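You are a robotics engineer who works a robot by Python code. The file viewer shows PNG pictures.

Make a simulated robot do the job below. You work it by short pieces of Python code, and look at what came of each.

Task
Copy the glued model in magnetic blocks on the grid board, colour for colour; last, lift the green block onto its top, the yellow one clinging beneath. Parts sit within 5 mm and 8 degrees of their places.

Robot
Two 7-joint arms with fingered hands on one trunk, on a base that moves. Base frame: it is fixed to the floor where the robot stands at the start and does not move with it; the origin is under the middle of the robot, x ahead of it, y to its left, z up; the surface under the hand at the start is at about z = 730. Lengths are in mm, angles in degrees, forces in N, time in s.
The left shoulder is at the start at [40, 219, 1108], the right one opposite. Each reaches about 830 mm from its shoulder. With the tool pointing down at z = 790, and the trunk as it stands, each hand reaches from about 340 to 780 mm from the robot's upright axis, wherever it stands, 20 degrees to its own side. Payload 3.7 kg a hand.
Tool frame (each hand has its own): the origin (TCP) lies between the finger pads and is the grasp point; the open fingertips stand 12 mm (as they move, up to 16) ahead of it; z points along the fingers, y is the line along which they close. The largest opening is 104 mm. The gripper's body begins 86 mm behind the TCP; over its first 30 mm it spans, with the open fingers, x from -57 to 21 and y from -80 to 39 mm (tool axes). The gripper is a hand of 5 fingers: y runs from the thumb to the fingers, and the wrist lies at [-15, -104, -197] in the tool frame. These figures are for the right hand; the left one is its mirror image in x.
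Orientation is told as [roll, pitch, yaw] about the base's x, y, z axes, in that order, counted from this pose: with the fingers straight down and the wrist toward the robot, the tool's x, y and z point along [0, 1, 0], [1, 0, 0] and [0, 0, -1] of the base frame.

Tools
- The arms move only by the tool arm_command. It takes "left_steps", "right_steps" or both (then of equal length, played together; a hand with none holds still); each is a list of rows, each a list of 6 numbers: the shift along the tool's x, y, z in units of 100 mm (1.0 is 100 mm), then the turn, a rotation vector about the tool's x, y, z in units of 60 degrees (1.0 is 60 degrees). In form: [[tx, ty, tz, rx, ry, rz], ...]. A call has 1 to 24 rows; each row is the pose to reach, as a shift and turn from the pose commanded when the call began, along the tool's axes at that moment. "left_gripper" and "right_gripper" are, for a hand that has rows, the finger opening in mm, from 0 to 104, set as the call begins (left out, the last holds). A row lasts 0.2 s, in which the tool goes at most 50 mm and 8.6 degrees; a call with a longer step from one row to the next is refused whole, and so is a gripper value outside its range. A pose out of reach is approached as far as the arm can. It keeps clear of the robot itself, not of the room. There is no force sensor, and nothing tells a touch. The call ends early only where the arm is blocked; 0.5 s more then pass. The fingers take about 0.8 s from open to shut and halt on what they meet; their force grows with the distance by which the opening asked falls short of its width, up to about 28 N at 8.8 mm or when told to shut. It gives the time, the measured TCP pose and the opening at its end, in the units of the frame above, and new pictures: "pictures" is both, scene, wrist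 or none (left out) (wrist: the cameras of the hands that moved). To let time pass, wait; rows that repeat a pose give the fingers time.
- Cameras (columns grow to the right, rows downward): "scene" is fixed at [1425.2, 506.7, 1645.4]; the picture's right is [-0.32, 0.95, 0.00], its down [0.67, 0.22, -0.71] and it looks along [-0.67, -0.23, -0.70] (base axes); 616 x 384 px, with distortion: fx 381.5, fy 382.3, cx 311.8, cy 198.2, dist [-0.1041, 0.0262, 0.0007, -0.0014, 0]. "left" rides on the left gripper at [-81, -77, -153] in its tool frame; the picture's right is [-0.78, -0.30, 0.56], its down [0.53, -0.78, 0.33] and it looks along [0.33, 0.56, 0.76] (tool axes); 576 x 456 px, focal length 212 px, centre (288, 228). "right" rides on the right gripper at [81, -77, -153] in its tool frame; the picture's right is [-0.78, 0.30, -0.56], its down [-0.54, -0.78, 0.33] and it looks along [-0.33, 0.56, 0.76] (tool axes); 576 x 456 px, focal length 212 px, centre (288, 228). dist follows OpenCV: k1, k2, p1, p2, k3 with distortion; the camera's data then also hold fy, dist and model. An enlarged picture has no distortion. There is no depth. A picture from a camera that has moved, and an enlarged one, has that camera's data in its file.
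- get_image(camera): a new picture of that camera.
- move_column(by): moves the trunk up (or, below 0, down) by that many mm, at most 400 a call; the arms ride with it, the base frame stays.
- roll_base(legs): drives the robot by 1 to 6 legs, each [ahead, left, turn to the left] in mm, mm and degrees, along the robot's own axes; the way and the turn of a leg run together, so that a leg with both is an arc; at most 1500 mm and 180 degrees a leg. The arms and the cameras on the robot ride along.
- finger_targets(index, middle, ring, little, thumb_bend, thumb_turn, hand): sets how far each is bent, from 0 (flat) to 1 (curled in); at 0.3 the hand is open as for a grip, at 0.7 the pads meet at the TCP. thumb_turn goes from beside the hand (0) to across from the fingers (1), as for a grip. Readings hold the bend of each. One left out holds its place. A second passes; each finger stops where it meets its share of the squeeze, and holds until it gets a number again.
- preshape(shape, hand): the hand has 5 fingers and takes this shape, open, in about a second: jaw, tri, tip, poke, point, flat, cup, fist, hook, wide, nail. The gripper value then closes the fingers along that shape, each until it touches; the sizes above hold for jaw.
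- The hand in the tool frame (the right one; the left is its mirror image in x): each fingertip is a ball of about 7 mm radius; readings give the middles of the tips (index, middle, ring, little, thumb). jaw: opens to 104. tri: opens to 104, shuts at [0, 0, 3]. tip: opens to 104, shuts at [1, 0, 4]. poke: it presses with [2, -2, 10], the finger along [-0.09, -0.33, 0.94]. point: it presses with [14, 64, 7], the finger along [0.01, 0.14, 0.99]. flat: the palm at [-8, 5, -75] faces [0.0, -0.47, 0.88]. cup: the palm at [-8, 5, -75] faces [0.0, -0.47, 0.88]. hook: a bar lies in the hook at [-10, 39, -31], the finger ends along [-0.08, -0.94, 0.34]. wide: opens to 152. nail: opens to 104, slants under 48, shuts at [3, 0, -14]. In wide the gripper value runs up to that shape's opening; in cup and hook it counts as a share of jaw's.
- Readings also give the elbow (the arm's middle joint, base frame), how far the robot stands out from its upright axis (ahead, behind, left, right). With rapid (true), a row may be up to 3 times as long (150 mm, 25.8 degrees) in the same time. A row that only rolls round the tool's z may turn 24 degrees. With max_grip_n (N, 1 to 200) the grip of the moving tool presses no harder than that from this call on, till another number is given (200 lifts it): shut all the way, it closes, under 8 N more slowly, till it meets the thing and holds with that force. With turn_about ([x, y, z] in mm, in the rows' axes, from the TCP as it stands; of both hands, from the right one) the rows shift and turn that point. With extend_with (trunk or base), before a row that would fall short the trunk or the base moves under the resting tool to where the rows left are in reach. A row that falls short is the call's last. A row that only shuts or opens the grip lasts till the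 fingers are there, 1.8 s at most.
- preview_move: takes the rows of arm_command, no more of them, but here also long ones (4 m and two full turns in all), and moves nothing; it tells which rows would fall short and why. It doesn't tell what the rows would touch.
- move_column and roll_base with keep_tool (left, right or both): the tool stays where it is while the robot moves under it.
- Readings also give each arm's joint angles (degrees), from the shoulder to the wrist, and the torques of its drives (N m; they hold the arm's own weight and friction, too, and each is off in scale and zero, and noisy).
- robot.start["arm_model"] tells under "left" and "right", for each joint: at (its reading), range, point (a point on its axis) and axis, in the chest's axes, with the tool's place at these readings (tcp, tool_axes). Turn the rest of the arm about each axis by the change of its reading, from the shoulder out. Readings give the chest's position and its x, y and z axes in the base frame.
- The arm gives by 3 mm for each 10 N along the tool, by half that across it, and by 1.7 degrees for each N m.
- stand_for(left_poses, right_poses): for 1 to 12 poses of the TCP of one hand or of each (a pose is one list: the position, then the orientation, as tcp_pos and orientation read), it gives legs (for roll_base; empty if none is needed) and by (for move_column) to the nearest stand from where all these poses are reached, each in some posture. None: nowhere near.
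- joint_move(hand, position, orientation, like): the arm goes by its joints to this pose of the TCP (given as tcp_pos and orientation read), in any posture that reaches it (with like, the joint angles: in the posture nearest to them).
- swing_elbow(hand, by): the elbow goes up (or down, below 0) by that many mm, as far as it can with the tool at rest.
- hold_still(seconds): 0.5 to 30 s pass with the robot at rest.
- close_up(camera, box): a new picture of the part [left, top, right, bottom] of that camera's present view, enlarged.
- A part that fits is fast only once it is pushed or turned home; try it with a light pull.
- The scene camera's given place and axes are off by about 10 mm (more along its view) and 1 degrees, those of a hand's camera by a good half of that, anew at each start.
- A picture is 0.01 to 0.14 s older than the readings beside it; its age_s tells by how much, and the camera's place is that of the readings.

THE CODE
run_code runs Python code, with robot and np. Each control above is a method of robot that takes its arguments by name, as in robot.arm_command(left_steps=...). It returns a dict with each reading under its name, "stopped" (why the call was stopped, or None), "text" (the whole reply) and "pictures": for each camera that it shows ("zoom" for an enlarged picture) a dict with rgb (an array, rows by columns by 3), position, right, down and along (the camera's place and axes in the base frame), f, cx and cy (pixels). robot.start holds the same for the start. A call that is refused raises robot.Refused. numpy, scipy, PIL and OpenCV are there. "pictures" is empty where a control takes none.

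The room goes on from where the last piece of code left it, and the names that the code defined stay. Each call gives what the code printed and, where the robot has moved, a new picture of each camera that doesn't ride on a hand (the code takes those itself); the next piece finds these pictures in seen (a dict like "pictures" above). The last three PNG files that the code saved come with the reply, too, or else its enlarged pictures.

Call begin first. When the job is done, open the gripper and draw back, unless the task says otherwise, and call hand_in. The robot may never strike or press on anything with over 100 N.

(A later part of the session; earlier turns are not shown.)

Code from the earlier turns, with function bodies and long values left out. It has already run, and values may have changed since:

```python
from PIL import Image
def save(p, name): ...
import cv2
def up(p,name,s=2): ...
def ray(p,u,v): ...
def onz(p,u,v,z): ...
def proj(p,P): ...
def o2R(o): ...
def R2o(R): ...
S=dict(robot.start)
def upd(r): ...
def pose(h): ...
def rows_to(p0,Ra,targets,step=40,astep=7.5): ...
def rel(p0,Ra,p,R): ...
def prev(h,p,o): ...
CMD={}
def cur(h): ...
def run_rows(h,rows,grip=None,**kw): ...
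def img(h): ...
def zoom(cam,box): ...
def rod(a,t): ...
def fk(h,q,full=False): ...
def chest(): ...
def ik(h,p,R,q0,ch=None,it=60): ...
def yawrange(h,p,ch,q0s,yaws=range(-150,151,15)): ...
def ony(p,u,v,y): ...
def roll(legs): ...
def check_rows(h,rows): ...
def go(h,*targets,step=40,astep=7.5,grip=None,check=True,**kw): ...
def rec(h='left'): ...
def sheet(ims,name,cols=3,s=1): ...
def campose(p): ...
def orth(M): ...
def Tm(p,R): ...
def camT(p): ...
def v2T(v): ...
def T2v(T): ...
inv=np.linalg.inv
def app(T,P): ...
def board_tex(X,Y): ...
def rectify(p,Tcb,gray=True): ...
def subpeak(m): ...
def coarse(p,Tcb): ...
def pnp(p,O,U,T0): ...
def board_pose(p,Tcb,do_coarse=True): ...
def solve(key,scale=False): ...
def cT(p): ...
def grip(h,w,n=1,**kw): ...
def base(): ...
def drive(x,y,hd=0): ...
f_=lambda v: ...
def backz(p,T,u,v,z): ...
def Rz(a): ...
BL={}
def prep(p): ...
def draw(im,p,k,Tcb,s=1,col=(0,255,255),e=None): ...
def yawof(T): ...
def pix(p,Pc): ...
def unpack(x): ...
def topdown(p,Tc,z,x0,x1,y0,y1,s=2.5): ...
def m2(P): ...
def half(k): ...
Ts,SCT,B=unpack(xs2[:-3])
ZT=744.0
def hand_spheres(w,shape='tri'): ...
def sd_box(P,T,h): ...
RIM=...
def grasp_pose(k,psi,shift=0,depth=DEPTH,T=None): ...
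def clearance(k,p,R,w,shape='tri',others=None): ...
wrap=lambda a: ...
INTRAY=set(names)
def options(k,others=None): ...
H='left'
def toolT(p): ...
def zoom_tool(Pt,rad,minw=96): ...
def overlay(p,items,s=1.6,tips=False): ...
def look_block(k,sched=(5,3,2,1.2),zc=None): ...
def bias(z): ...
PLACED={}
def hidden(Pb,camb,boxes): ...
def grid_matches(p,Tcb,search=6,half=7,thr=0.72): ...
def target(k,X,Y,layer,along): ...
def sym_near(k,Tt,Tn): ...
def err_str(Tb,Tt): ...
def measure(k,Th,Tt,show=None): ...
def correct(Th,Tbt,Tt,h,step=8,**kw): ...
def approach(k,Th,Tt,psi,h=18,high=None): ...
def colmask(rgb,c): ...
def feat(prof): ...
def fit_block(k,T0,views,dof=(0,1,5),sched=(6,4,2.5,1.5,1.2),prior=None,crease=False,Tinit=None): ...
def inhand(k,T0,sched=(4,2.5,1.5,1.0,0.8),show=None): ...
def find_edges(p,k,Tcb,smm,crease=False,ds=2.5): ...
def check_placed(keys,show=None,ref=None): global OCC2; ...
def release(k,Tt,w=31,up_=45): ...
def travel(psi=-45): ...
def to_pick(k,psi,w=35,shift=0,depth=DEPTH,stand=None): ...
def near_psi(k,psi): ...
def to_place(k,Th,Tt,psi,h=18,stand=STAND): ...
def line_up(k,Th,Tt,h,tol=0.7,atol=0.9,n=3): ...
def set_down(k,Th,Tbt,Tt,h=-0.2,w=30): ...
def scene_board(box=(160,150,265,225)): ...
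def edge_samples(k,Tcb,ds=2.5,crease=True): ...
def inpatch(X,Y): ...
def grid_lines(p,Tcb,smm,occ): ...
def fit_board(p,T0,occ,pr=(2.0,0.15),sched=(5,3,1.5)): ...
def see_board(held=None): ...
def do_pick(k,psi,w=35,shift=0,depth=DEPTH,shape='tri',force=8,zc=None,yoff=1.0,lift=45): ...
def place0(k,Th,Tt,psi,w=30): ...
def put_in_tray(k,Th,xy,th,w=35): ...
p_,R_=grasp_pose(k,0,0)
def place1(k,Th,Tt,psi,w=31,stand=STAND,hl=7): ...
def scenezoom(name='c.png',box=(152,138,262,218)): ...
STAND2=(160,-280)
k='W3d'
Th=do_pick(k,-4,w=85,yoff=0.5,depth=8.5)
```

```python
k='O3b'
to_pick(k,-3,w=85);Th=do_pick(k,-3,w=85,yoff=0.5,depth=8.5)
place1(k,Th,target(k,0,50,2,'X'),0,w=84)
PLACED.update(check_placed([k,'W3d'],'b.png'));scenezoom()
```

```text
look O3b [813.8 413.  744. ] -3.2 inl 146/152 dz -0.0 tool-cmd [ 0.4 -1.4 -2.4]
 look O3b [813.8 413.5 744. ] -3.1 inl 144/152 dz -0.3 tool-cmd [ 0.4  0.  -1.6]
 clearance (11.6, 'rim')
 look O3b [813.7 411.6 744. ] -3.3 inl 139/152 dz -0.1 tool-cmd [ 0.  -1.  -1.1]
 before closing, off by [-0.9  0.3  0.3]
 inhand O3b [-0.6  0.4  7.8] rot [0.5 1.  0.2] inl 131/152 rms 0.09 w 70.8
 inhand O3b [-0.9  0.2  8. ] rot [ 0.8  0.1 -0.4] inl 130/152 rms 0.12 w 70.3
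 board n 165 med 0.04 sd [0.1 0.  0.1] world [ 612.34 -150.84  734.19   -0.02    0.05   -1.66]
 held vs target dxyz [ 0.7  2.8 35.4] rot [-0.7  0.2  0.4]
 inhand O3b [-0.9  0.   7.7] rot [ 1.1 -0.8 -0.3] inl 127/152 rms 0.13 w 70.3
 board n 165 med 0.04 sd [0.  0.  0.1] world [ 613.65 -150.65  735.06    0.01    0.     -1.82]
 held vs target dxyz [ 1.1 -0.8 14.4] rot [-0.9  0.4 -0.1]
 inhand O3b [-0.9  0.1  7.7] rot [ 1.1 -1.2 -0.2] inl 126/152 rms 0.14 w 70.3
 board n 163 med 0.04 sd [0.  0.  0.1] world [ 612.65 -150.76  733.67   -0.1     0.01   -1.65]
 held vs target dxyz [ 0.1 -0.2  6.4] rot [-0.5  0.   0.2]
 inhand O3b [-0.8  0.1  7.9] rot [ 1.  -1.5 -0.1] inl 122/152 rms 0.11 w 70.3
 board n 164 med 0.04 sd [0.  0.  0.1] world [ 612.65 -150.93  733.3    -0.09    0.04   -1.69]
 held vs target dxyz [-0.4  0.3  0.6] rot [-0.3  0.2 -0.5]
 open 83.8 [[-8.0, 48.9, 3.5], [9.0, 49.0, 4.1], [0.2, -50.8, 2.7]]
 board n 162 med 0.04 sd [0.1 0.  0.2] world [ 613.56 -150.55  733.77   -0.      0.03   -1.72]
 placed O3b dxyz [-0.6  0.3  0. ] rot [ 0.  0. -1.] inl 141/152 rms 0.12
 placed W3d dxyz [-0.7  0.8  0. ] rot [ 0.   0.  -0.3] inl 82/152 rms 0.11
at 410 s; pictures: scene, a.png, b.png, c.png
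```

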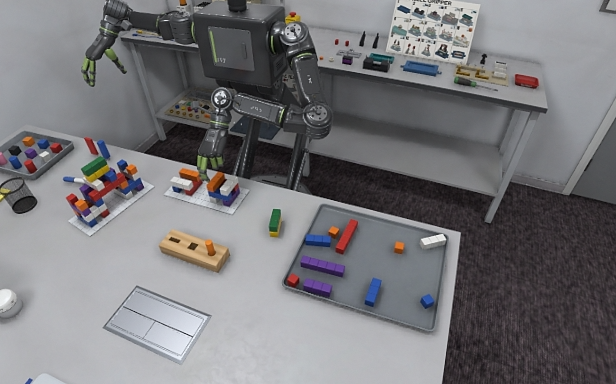

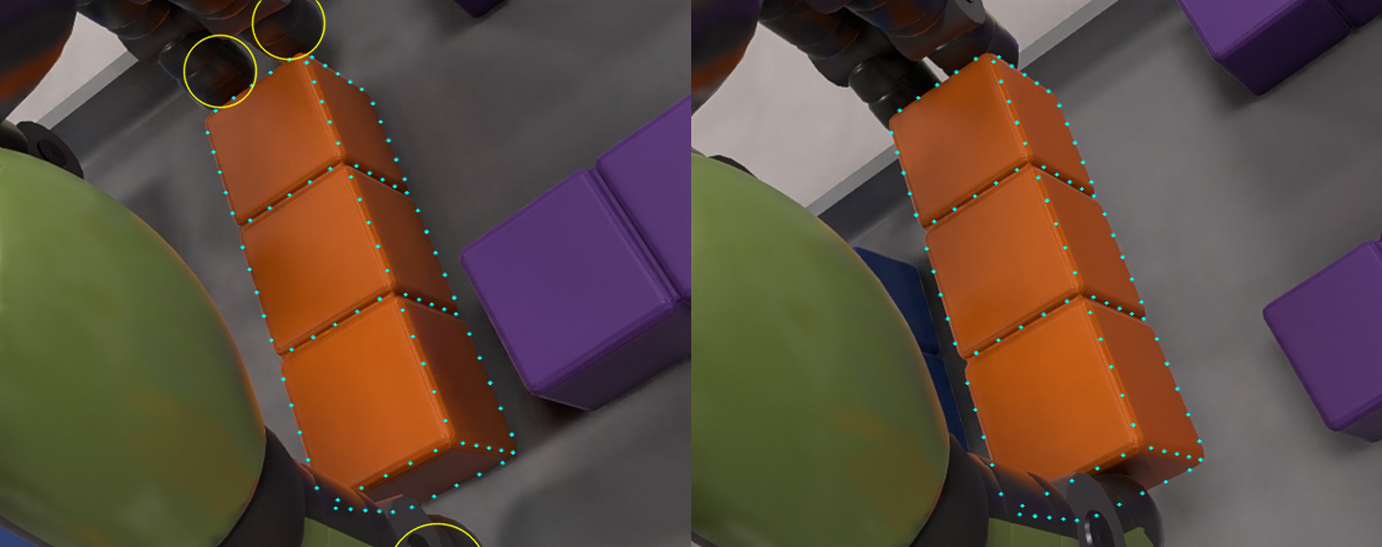

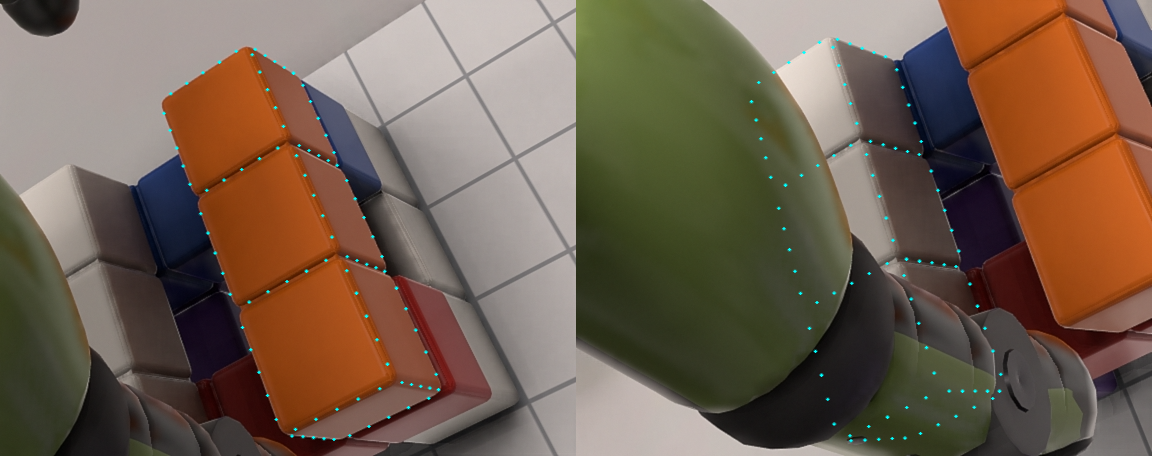

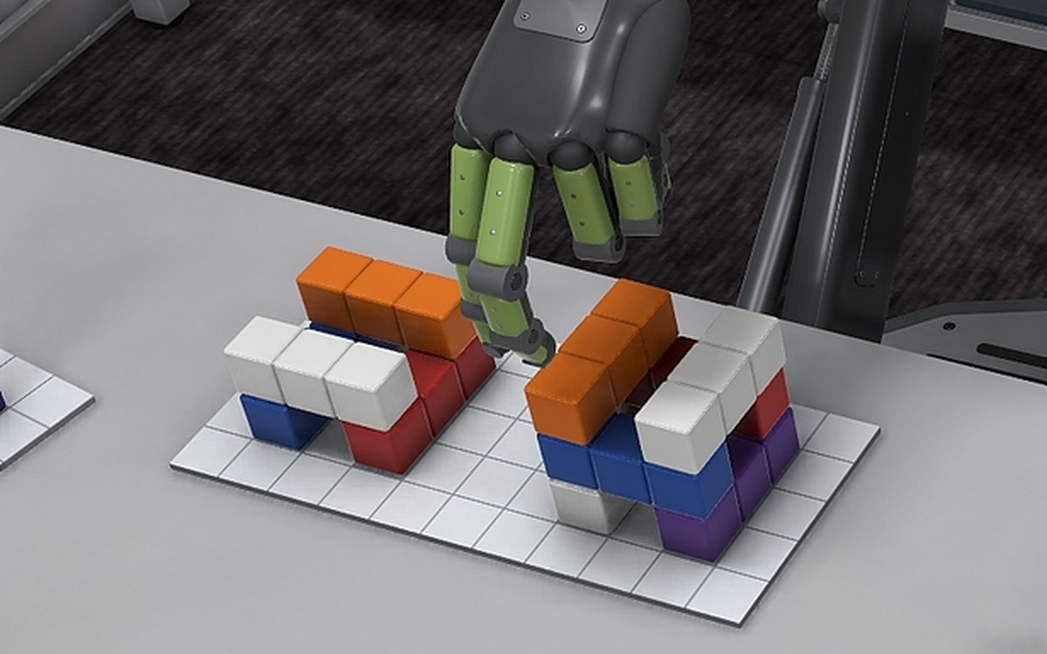

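```python
k='B3a'
to_pick(k,12);Th=do_pick(k,12)
place1(k,Th,target(k,0,-50,2,'X'),-90,w=31)
PLACED.update(check_placed([k,'W3a','O3a'],'b.png'));scenezoom()
for d in (7,6.5,6): print(d,clearance('P3b',*grasp_pose('P3b',0,0,d),33),clearance('P3b',*grasp_pose('P3b',90,0,d),82),clearance('P3b',*grasp_pose('P3b',-90,0,d),82))
```

```text
look B3a [703.8 287.7 744. ] 102.0 inl 114/152 dz -0.2 tool-cmd [ 0.2 -0.3 -1.9]
 look B3a [704.9 287.8 744. ] 102.1 inl 111/152 dz 1.1 tool-cmd [ 0.5 -0.9  0.6]
 clearance (19.5, 'O1a')
 look B3a [705.5 288.4 744. ] 101.9 inl 105/152 dz -0.7 tool-cmd [ 1.7  0.  -0.8]
 before closing, off by [ 0.1 -0.1 -0.2]
 inhand B3a [-0.3 -1.7  7. ] rot [-0.3 -0.4  0.4] inl 98/152 rms 0.11 w 19.8
 inhand B3a [-0.2 -1.5  7.3] rot [2.4 0.8 0. ] inl 96/152 rms 0.13 w 18.2
 board n 152 med 0.04 sd [0.1 0.  0.2] world [ 613.86 -149.4   734.19    0.12    0.06   -1.84]
 held vs target dxyz [ 1.2  0.5 35.5] rot [ 2.5 -1.3  0.2]
 inhand B3a [-0.2 -1.5  7.3] rot [ 2.3  0.8 -0.1] inl 96/152 rms 0.14 w 18.2
 board n 151 med 0.04 sd [0.1 0.  0.1] world [ 613.64 -151.06  733.64    0.04    0.04   -1.67]
 held vs target dxyz [ 0.  -0.4 13.4] rot [-0.1 -0.3  0.3]
 inhand B3a [-0.2 -1.5  7.4] rot [2.1 0.9 0.2] inl 97/152 rms 0.13 w 18.2
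 board n 148 med 0.04 sd [0.1 0.  0.1] world [ 613.56 -150.06  733.5     0.04    0.09   -1.67]
 held vs target dxyz [ 0.9 -0.2  7.1] rot [-0.3  0.1 -0.3]
 inhand B3a [-0.1 -1.4  7.5] rot [2.1 0.8 0.2] inl 95/152 rms 0.13 w 18.2
 board n 147 med 0.04 sd [0.1 0.  0.1] world [ 614.51 -150.4   732.82    0.1     0.08   -1.66]
 held vs target dxyz [ 0.4 -0.2  7.2] rot [ 0.2  0.4 -0.3]
 inhand B3a [-0.5 -1.5  7.3] rot [ 2.2  0.2 -0.5] inl 95/152 rms 0.13 w 18.2
 board n 144 med 0.04 sd [0.1 0.  0.1] world [ 612.93 -150.22  733.02    0.14    0.14   -1.73]
 held vs target dxyz [-1.6  1.1 -0.2] rot [0.1 0.3 0.9]
 open 29.8 [[-9.6, 23.2, 5.4], [8.8, 23.2, 3.9], [0.6, -24.0, 3.1]]
 board n 152 med 0.04 sd [0.1 0.  0.2] world [ 614.15 -149.54  733.09    0.09    0.04   -1.72]
 placed B3a dxyz [-1.5  1.7  0. ] rot [0.  0.  0.2] inl 100/152 rms 0.14
 placed W3a dxyz [-0.6 -1.4  0. ] rot [0. 0. 1.] inl 56/91 rms 0.16
 placed O3a dxyz [-0.4  0.2  0. ] rot [ 0.   0.  -0.5] inl 99/132 rms 0.11
7 (0.2, 'rim') (0.8, 'R1') (-2.9, 'R1')
6.5 (0.7, 'rim') (0.8, 'R1') (-2.6, 'R1')
6 (1.2, 'rim') (0.8, 'R1') (-2.4, 'R1')
at 445 s; pictures: scene, a.png, b.png, c.png
```

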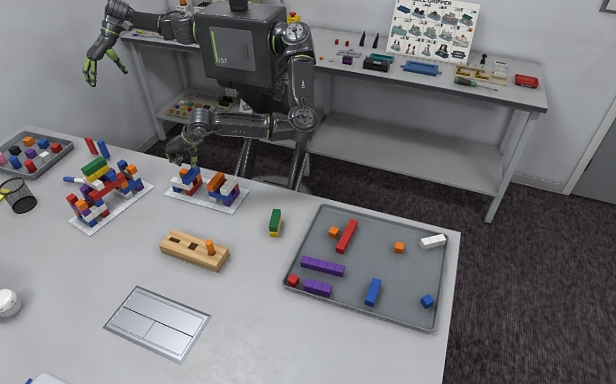

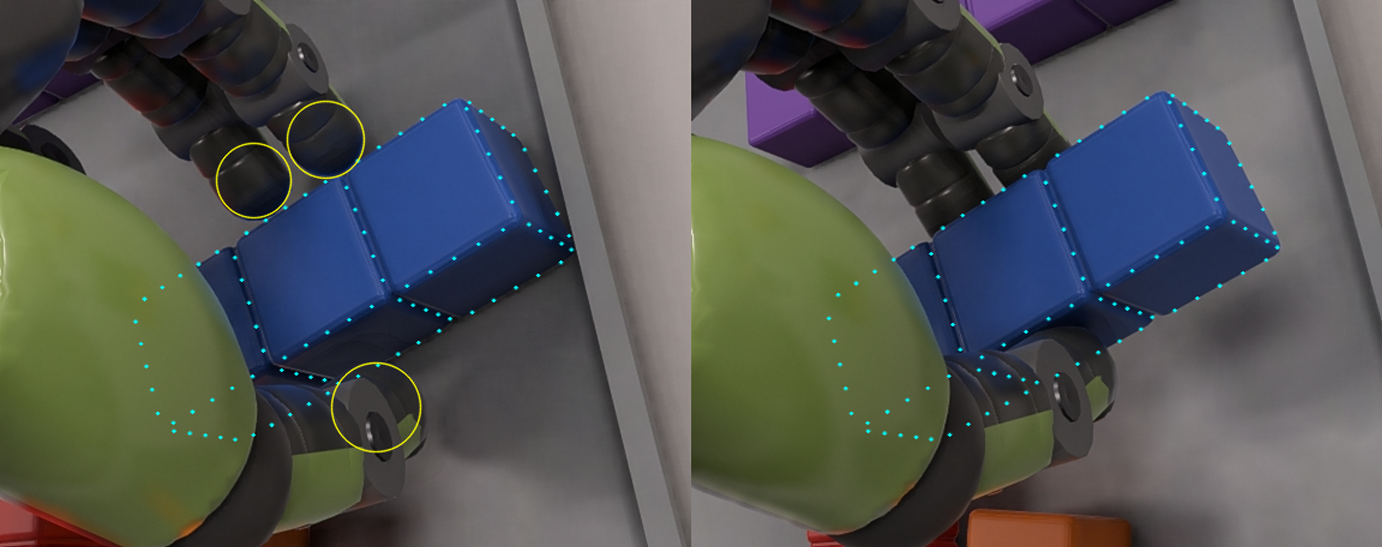

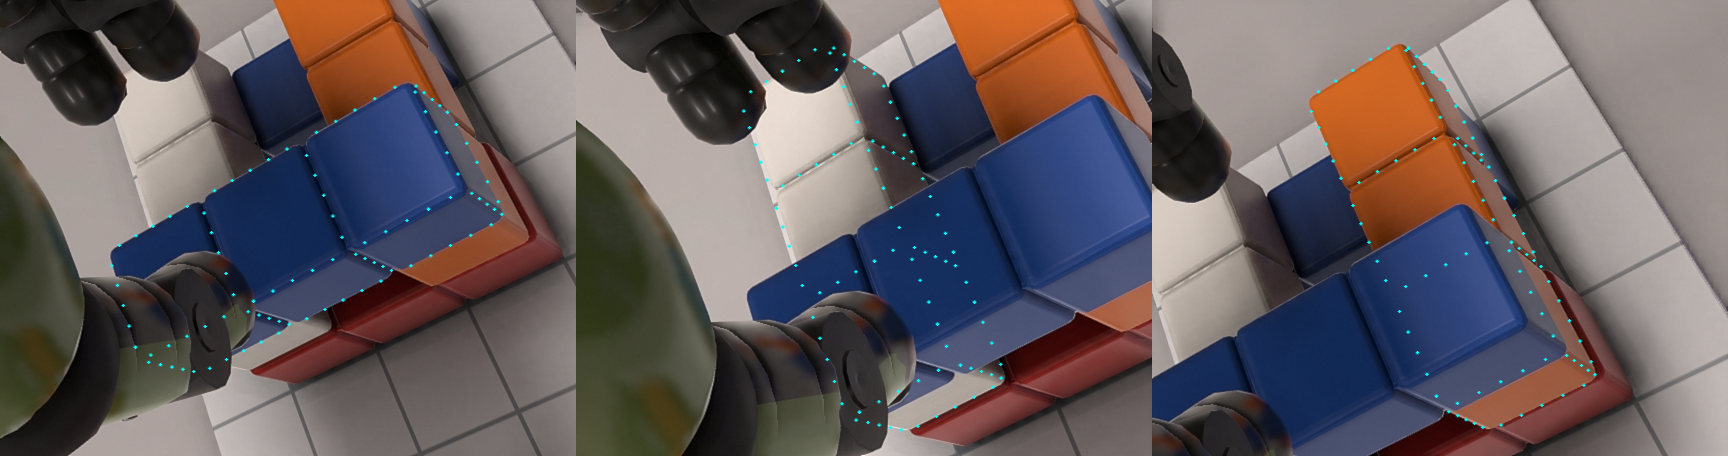

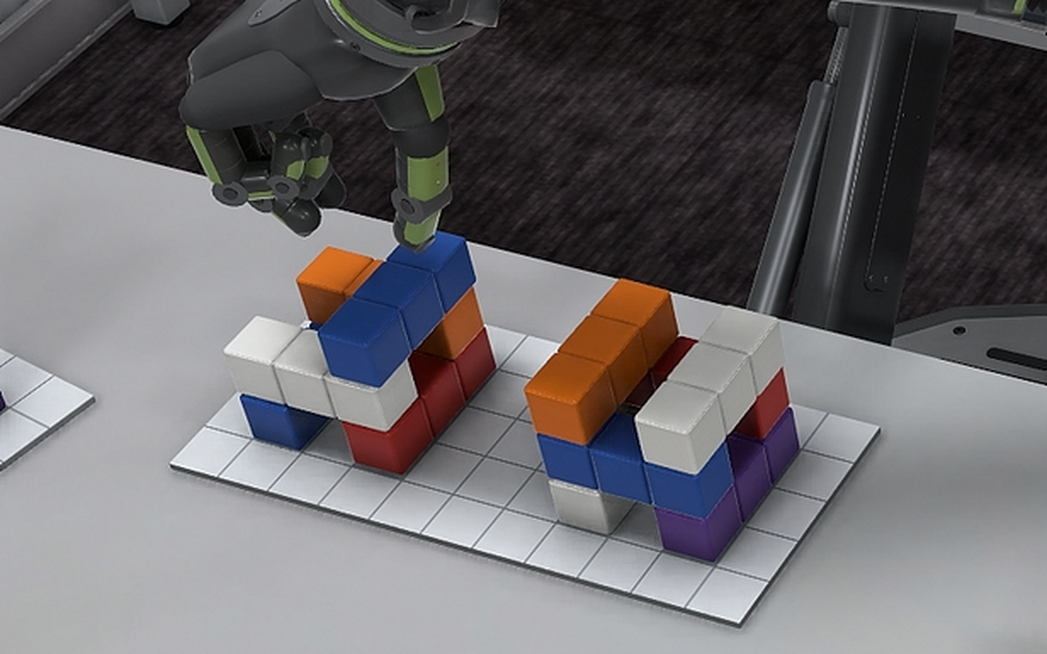

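```python
HIST=[]
def correct(Th,Tbt,Tt,h,step=8,**kw):
    Cm=Tm(*cur(H));Bc=Cm@inv(Tbt)      # board pose in command space
    if HIST and np.linalg.norm(HIST[-1][0][:3,3]-Cm[:3,3])>16: HIST.clear()
    HIST.append((Cm,Bc))
    des=Tm([0,0,h],np.eye(3))@Tt@inv(Th)
    Cs=[B_@des for _,B_ in HIST[-4:]];w_=np.array([0.7**(len(Cs)-1-i) for i in range(len(Cs))]);w_/=w_.sum()
    C=sum(a*c for a,c in zip(w_,Cs));C[:3,:3]=orth(C[:3,:3])
    go(H,(C[:3,3],C[:3,:3]),step=step,**kw)
_tp=to_place
def to_place(*a,**kw):
    HIST.clear();_tp(*a,**kw)
k='P3b'
zs=dict(zoom('scene',[280,262,344,304]))
Ts_,inf=fit_block(k,BL[k],[(zs,SCT)],dof=(0,1,5),sched=(4,2,1.2),crease=True);print(Ts_[:3,3],inf['inl'])
to_pick(k,0,w=33,depth=6.5)
T,z,inf=look_block(k)
def ruler(p,Tc,T,name):
    im=overlay(p,[(k,inv(Tc)@T)],2)
    for zz_,col in((-3,(255,255,0)),):
        for x in(20,24,28):
            u=pix(p,app(inv(Tc),np.array([[x,-40,zz_],[x,40,zz_]])+T[:3,3]))*2+.5
            cv2.line(im,tuple(u[0].round().astype(int)),tuple(u[1].round().astype(int)),col,1,cv2.LINE_AA)
    Image.fromarray(im).save(name)
z=zoom_tool(app(inv(toolT(z)),T[:3,3]+[10,-10,0]),62)
ruler(zs,SCT,Ts_,'a.png');ruler(z,cT(z),T,'b.png')
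```

```text
[861.14 336.47 743.49] 148
 look P3b [860.18 335.14 744.  ] 90.1 inl 62/80 rms 0.11 free dz [-0.5 -0.2  1.2  0.1] tool-cmd [ 0.02 -0.03 -0.1 ] [ 0.4 -3.   1.9]
at 455 s; pictures: scene, a.png, b.png
```

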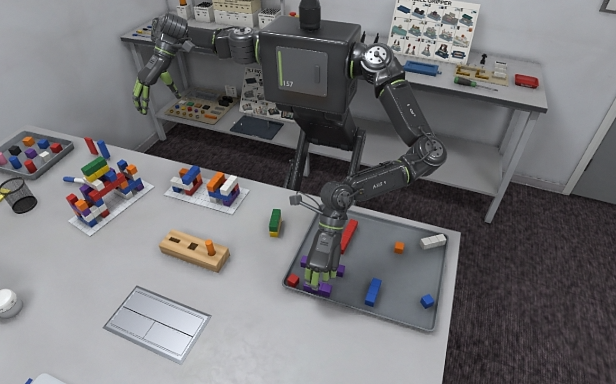

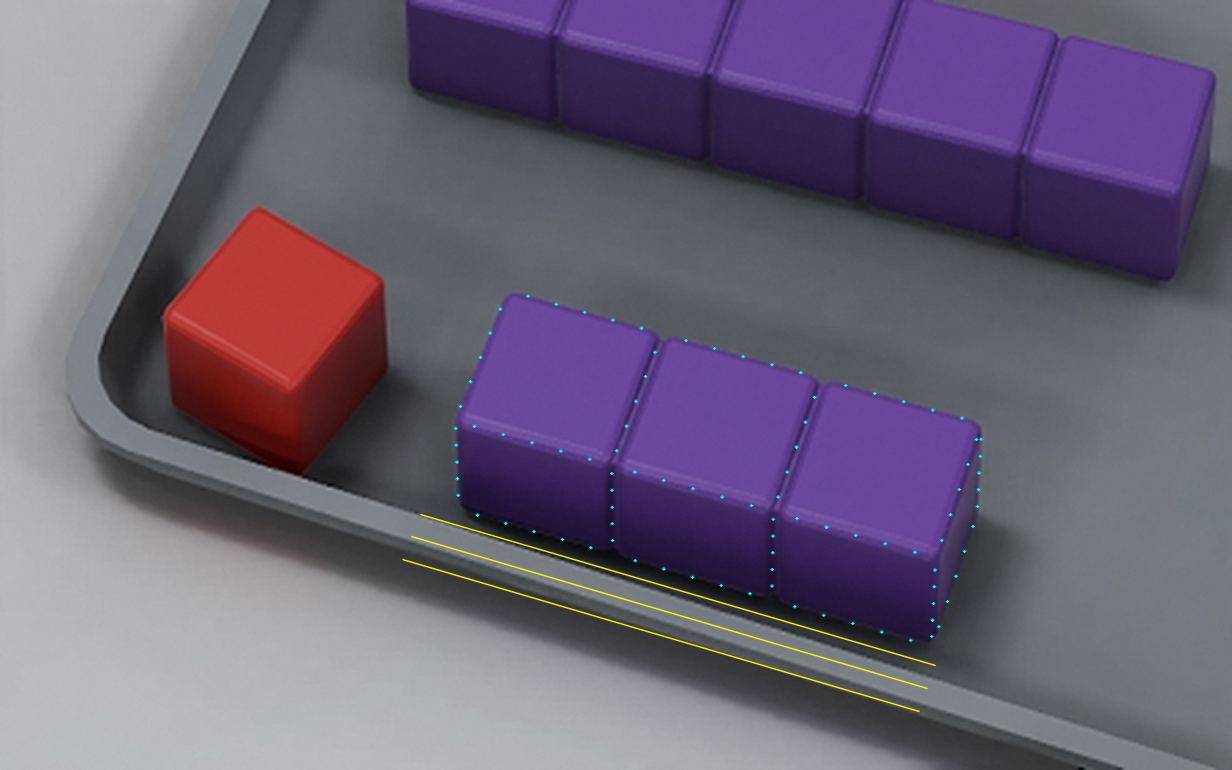

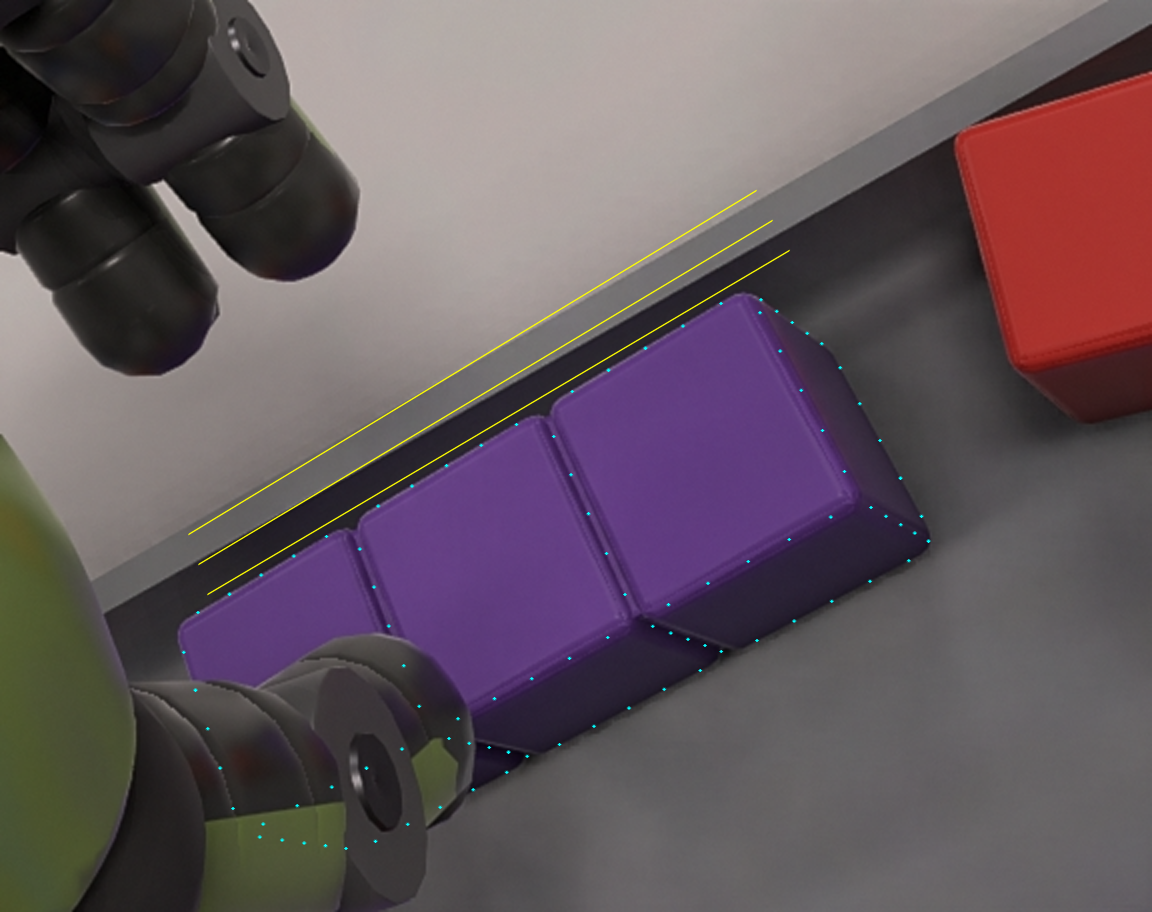

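```python
for T_,h_ in RIM: T_[2,3]=736.5
BL[k]=T
Th=do_pick(k,0,w=32,depth=5.3,yoff=0.0)
up(zoom('scene',[275,235,365,310]),'b.png',1.5)
```

```text
look P3b [860.2 335.2 744. ] 90.2 inl 113/152 dz 1.2 tool-cmd [ 0.4 -3.   1.9]
 look P3b [863.1 338.1 744. ] 85.8 inl 82/152 dz -0.1 tool-cmd [-0.2 -1.3  0.3]
 clearance (0.9, 'rim')
 look P3b [862.  336.8 744. ] 89.8 inl 102/152 dz 2.0 tool-cmd [ 1.9 -1.4  1.2]
 before closing, off by [-1.8 -3.7 -0.5]
 look P3b [858.7 336.6 744. ] 90.1 inl 105/152 dz 0.1 tool-cmd [-0.2 -1.9 -0.6]
 before closing, off by [ 0.5 -0.6 -0.5]
 inhand P3b [ 1.   5.3 10.2] rot [ 0.4 -0.2 -1.6] inl 94/152 rms 0.11 w 23.0
at 461 s; pictures: scene, a.png, b.png
```

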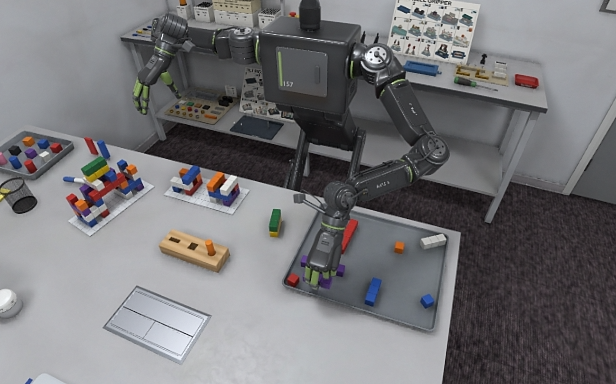

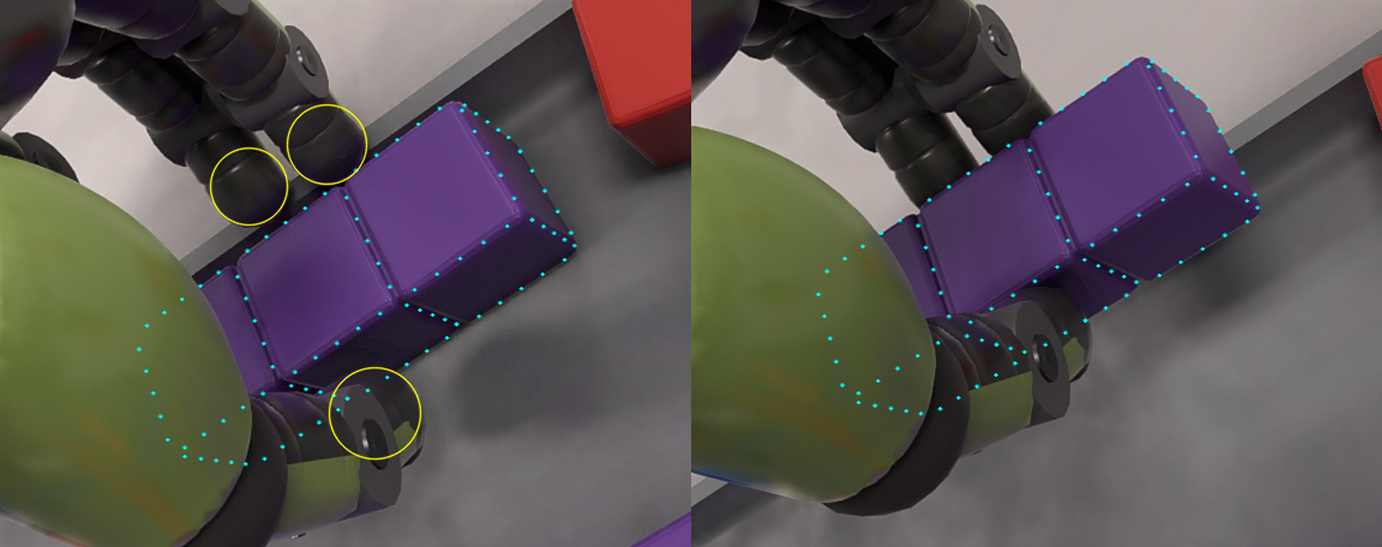

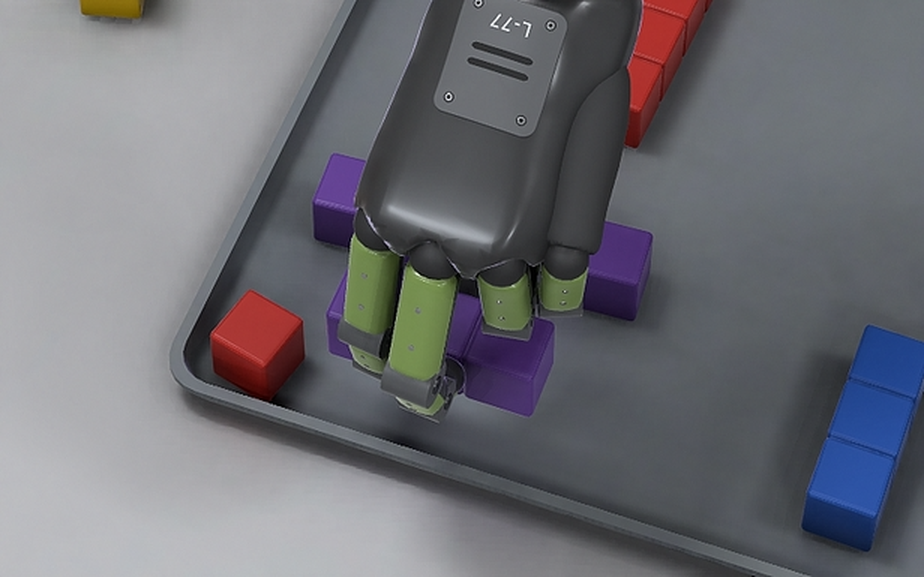

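```python
_fb=fit_block
def fit_block(k,T0,views,dof=(0,1,5),sched=(6,4,2.5,1.5,1.2),prior=None,crease=False):
    best=_fb(k,T0,views,dof,sched,prior,crease)
    if sched[0]>=2.5:
        for s in (tuple(x for x in sched if x<2.5),(sched[0]*0.7,2,1.5,1.2,sched[-1])):
            if len(s)<1: continue
            c=_fb(k,T0,views,dof,(s[0],)+s,prior,crease)
            if c[1]['inl']>best[1]['inl']+2: best=c
    return best
print(S['left_fingertips'])
put_in_tray(k,Th,(770,470),90,w=46)
grip(H,35,2)
p_,R_=grasp_pose(k,0,0);go(H,(p_+[0,0,45],R_))
Th=do_pick(k,0,depth=8.5)
up(zoom('scene',[275,195,455,340]),'b.png',1.5)
```

```text
[[-9.0, 23.1, 4.6], [9.1, 23.3, 4.3], [25.0, -4.1, -65.7], [36.9, -5.8, -69.8], [0.2, -13.3, 2.5]]
 inhand P3b [1.2 4.6 9.8] rot [-0.2  1.7 -2. ] inl 96/152 rms 0.10 w 23.0
short/blocked 12.2345945366125 1.6357517066746368 time_s: 466.1
left_tcp_pos: [768.3, 468.8, 764.1]
left_orientation: [-1.2, -1.4, -2.0]
left_gripper_width: 24.9
left_shape: tri
left_bend: [0.59, 0.63, 1.0, 1.0, 0.64, 1.0]
left_fingertips: [[-8.6, 22.3, 3.6], [9.4, 19.7, 0.0], [25.0, -4.1, -65.7], [36.9, -5.8, -69.8], [-0.4, -14.4, 2.6]]
left_joint angles: [39.2, 67.7, -61.6, 102.3, 41.9, -43.6, 46.1]
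left_joint torques: [1.8, 4.97, 0.85, -0.06, 0.58, -0.47, -0.06]
left_elbow: [418.0, 628.5, 1042.0]
right_tcp_pos: [595.6, -245.2, 1059.6]
right_orientation: [0.2, -0.3, -25.3]
right_gripper_width: 103.5
right_shape: jaw
right_bend: [0.3, 0.3, 0
Traceback (most recent call last):
  File "code52", line 12, in <module>
    put_in_tray(k,Th,(770,470),90,w=46)
    ~~~~~~~~~~~^^^^^^^^^^^^^^^^^^^^^^^^
  File "code39", line 7, in put_in_tray
    go(H,(C[:3,3]-b+[0,0,0.3],C[:3,:3]),step=4)
    ~~^^^^^^^^^^^^^^^^^^^^^^^^^^^^^^^^^^^^^^^^^
  File "code11", line 16, in go
    return run_rows(h,rows,grip,**kw)
  File "code4", line 17, in run_rows
    print('short/blocked',err,aerr,r['text'][:600]); CMD.pop(h,None); raise RuntimeError('move fell short')
                                                                      ^^^^^^^^^^^^^^^^^^^^^^^^^^^^^^^^^^^^^
RuntimeError: move fell short
at 466 s; pictures: scene, 937_zoom.png
```

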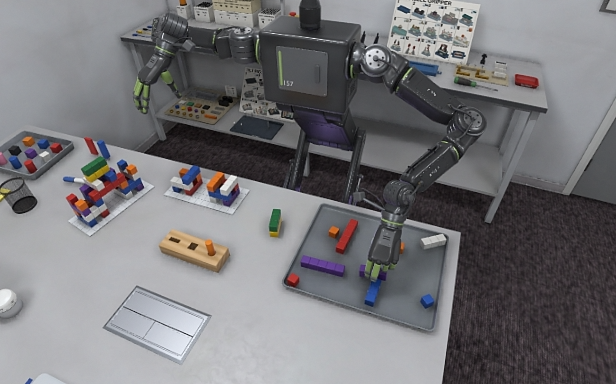

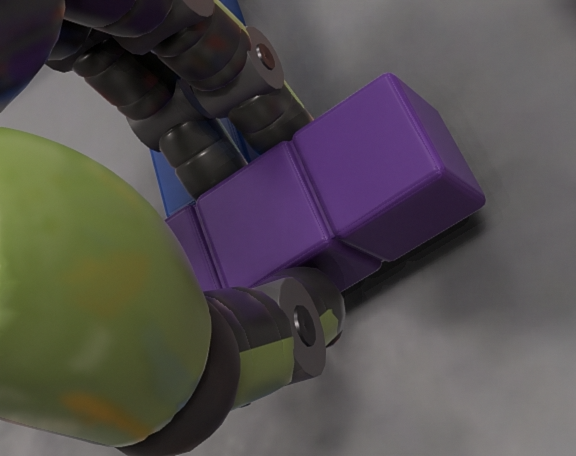

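```python
r=upd(robot.arm_command(left_steps=[[0,0,-0.1,0,0,0],[0,0,-0.2,0,0,0],[0,0,-0.35,0,0,0],[0,0,-0.5,0,0,0]]));CMD.clear()
print(r['stopped'],S['left_tcp_pos'],S['left_orientation'],S['left_gripper_width'],S['left_fingertips'],S['left_joint torques'])
Th2,z,inf=inhand(k,Th,sched=(5,3,2,1.2,.8),show='a.png')
up(zoom('scene',[320,225,420,310]),'b.png',1.5)
up(img(H),'c.png',1.5)
```

```text
None [769.6, 470.8, 802.9] [-1.6, 0.0, -1.9] 23.0 [[-7.5, 23.4, 3.1], [9.1, 22.8, 3.5], [25.0, -4.1, -65.7], [36.9, -5.8, -69.8], [2.2, -13.6, 3.1]] [8.76, 7.94, 5.66, 1.17, -0.3, 0.97, -0.12]
 inhand P3b [ 1.3  5.1 10.2] rot [ 0.5 -2.5  1. ] inl 96/152 rms 0.08 w 23.0
at 467 s; pictures: scene, a.png, b.png, c.png
```

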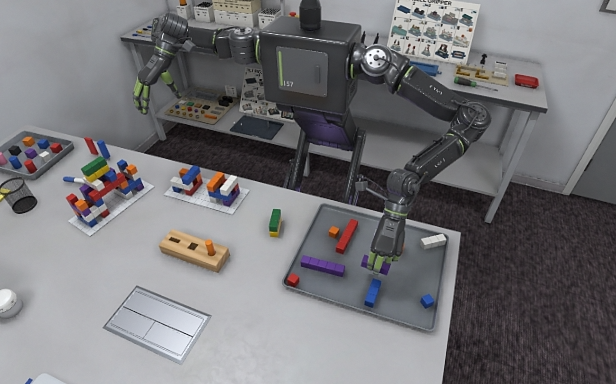

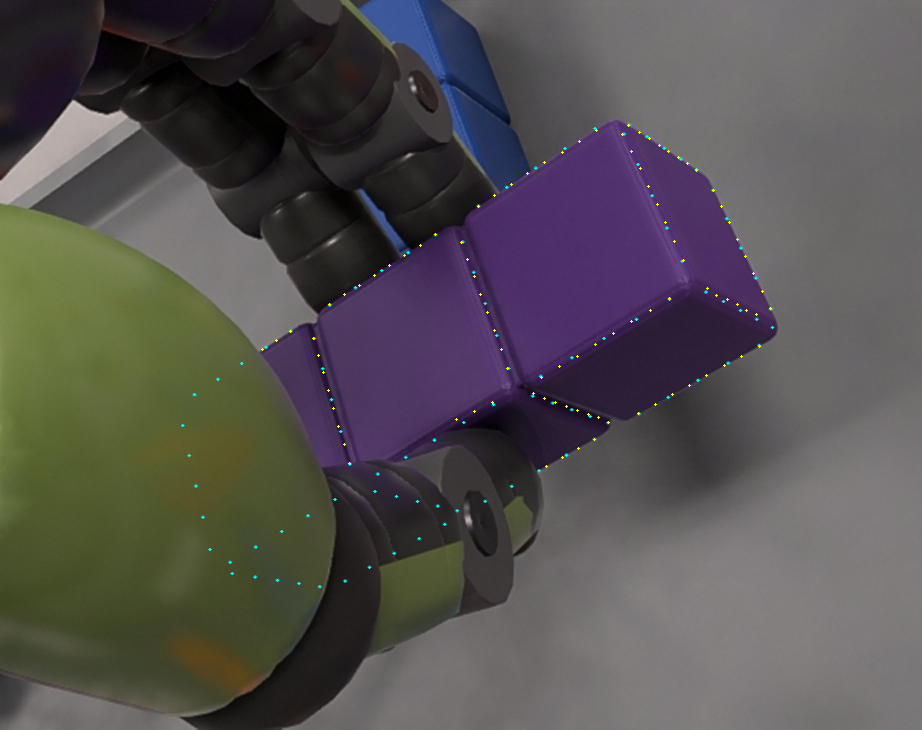

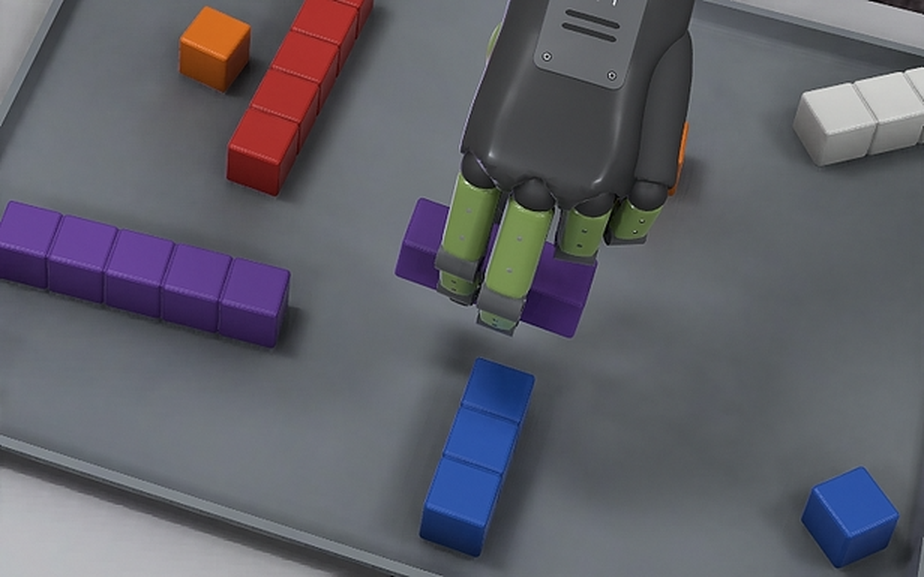

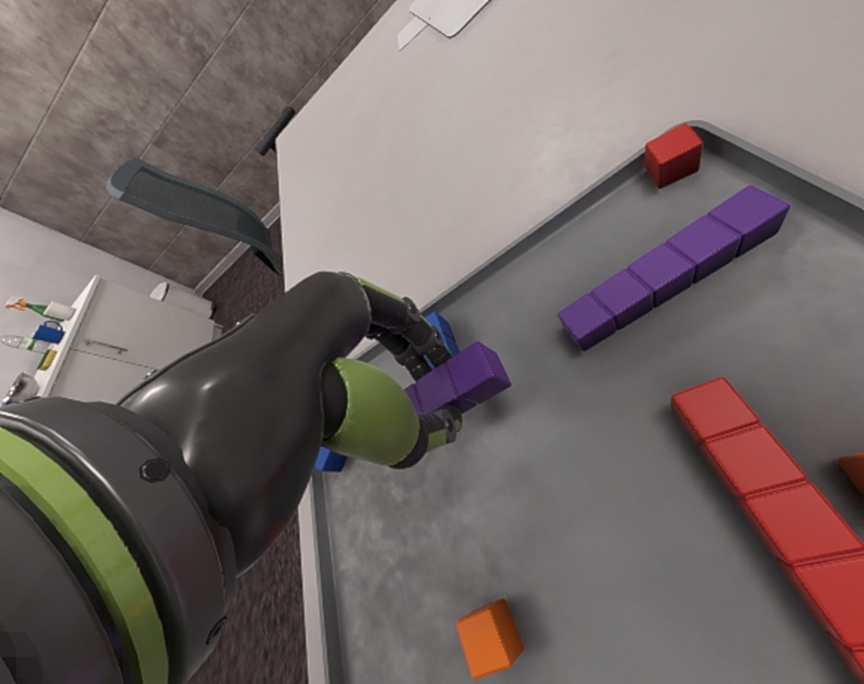

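```python
_pit=put_in_tray
def put_in_tray(k,Th,xy,th,w=35):
    Tw=sym_near(k,Tm([xy[0],xy[1],ZT],Rz(th)),Tm(*cur(H))@Th);C=Tw@inv(Th)
    c=clearance(k,C[:3,3],C[:3,:3],w)
    cs=app(Tw,np.array([[a,b,0] for a in np.linspace(-1,1,9) for b in(-1,1)])*half(k))
    d=min(sd_box(cs,BL[j],half(j)).min() for j in INTRAY if j!=k)
    print(' set-down clearance',c,round(d,1));assert c[0]>8 and d>15
    _pit(k,Th,xy,th,w)
Th=Th2
put_in_tray(k,Th,(712,452),90,w=46)
grip(H,35,2)
p_,R_=grasp_pose(k,0,0);go(H,(p_+[0,0,45],R_))
Th=do_pick(k,0,depth=8.5)
```

```text
set-down clearance (31.9, 'B3d') 38.4
 inhand P3b [ 0.3  5.  10.2] rot [ 0.7 -2.6 -0.3] inl 91/152 rms 0.09 w 23.2
 look P3b [711.3 453.8 744. ] 89.8 inl 112/152 dz 0.6 tool-cmd [-2.4  0.2  1.2]
 look P3b [711.3 453.3 744. ] 89.8 inl 111/152 dz 0.3 tool-cmd [-4.6  0.2  0.3]
 clearance (27.5, 'B3d')
 look P3b [711.6 452.8 744. ] 89.8 inl 101/152 dz 0.0 tool-cmd [-4.  -0.6 -0.6]
 before closing, off by [ 0.3 -0.2 -0.8]
 inhand P3b [ 0.5 -0.3  6.3] rot [-0.2  0.1 -0.7] inl 103/152 rms 0.09 w 20.9
at 481 s; pictures: scene, a.png
```

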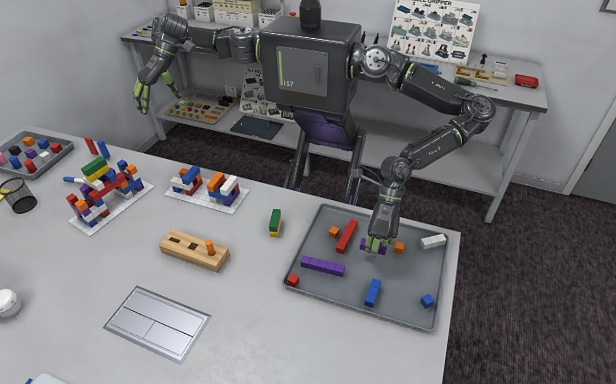

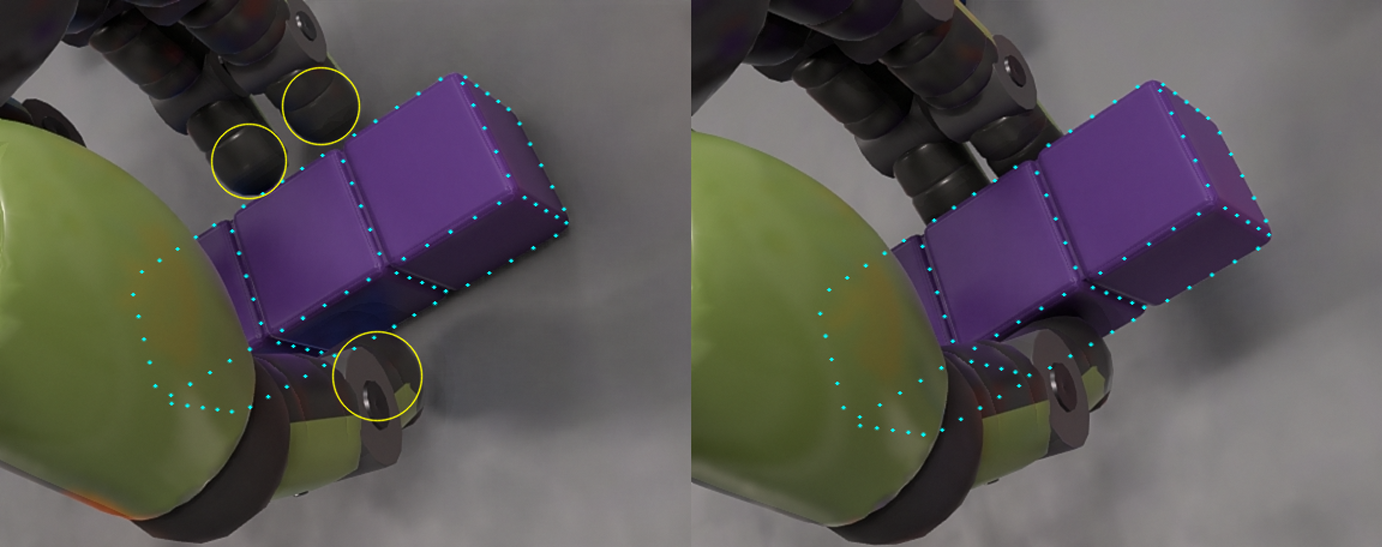

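```python
def place_clear(k,Th,Tt,psi,w,shape='tri'):
    Tt=sym_near(k,Tt,Tm([0,0,0],o2R([0,0,psi]))@Th);C=Tt@inv(Th);sp=hand_spheres(w,shape)
    cur_=[[x,y,zz_,9] for x in([26,40] if shape=='tri' else [10,26,40]) for y,zz_ in((28,-42),(15,-38),(0,-40))]
    sp=np.vstack([sp,cur_]);P=app(C,sp[:,:3])
    d=sorted((round(float((sd_box(P,T,half(j))-sp[:,3]).min()),1),j) for j,T in PLACED.items())[:3]
    print(' room at target',d);assert d[0][0]>1.5
Tt=target(k,0,-100,2,'X');place_clear(k,Th,Tt,-90,30)
place1(k,Th,Tt,-90,w=30)
PLACED.update(check_placed([k,'B3a'],'b.png'));scenezoom()
```

```text
room at target [(4.4, 'B3a'), (10.2, 'W3a'), (11.0, 'O3a')]
 inhand P3b [ 0.4 -0.2  6.5] rot [ 0.7 -0.  -1. ] inl 93/152 rms 0.11 w 20.0
 board n 144 med 0.05 sd [0.1 0.  0.2] world [ 614.01 -150.27  733.26    0.      0.11   -1.72]
 held vs target dxyz [-0.5  1.3 36.5] rot [0.7 0.3 0.4]
 inhand P3b [ 0.3 -0.3  6.5] rot [ 0.9 -0.1 -1. ] inl 91/152 rms 0.12 w 20.0
 board n 139 med 0.04 sd [0.1 0.  0.1] world [ 613.68 -149.39  733.45   -0.02    0.01   -1.71]
 held vs target dxyz [ 0.1 -0.4 14.1] rot [ 0.3 -0.2 -0.1]
 inhand P3b [ 0.6 -0.4  6.4] rot [ 0.6 -0.9  0. ] inl 84/152 rms 0.09 w 20.7
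 board n 139 med 0.05 sd [0.1 0.  0.1] world [ 613.98 -149.95  733.31   -0.07   -0.08   -1.69]
 held vs target dxyz [-0.8  1.3  6. ] rot [-0.   1.1 -1.2]
 inhand P3b [ 0.7 -0.4  6.4] rot [ 0.5 -1.   0.1] inl 87/152 rms 0.11 w 20.7
 board n 142 med 0.05 sd [0.1 0.  0.1] world [ 612.6  -149.47  732.54   -0.09    0.06   -1.65]
 held vs target dxyz [-0.4  1.1  6.5] rot [-0.3  0.1 -0.3]
 inhand P3b [ 0.7 -0.4  6.4] rot [ 0.5 -1.   0.1] inl 89/152 rms 0.11 w 20.7
 board n 137 med 0.05 sd [0.1 0.  0.1] world [ 612.82 -149.05  731.53   -0.02   -0.01   -1.73]
 held vs target dxyz [-0.3 -0.1  6. ] rot [-0.1  0.2  0.3]
 inhand P3b [ 0.7 -0.5  6.2] rot [ 0.8 -1.4 -0.1] inl 91/152 rms 0.11 w 20.8
 board n 137 med 0.05 sd [0.1 0.  0.1] world [ 613.36 -148.87  734.05   -0.02    0.02   -1.65]
 held vs target dxyz [ 1.9 -0.5 -0.3] rot [0.4 0.2 0.5]
 open 29.0 [[-9.2, 21.5, 4.1], [8.3, 22.1, 4.1], [0.3, -22.6, 3.0]]
 board n 145 med 0.05 sd [0.1 0.  0.2] world [ 613.93 -149.29  732.94    0.02    0.07   -1.69]
 placed P3b dxyz [ 1.6 -0.3  0. ] rot [0.  0.  0.3] inl 105/152 rms 0.11
 placed B3a dxyz [-1.5  1.8  0. ] rot [0.  0.  0.1] inl 122/152 rms 0.10
at 498 s; pictures: scene, b.png, c.png
```

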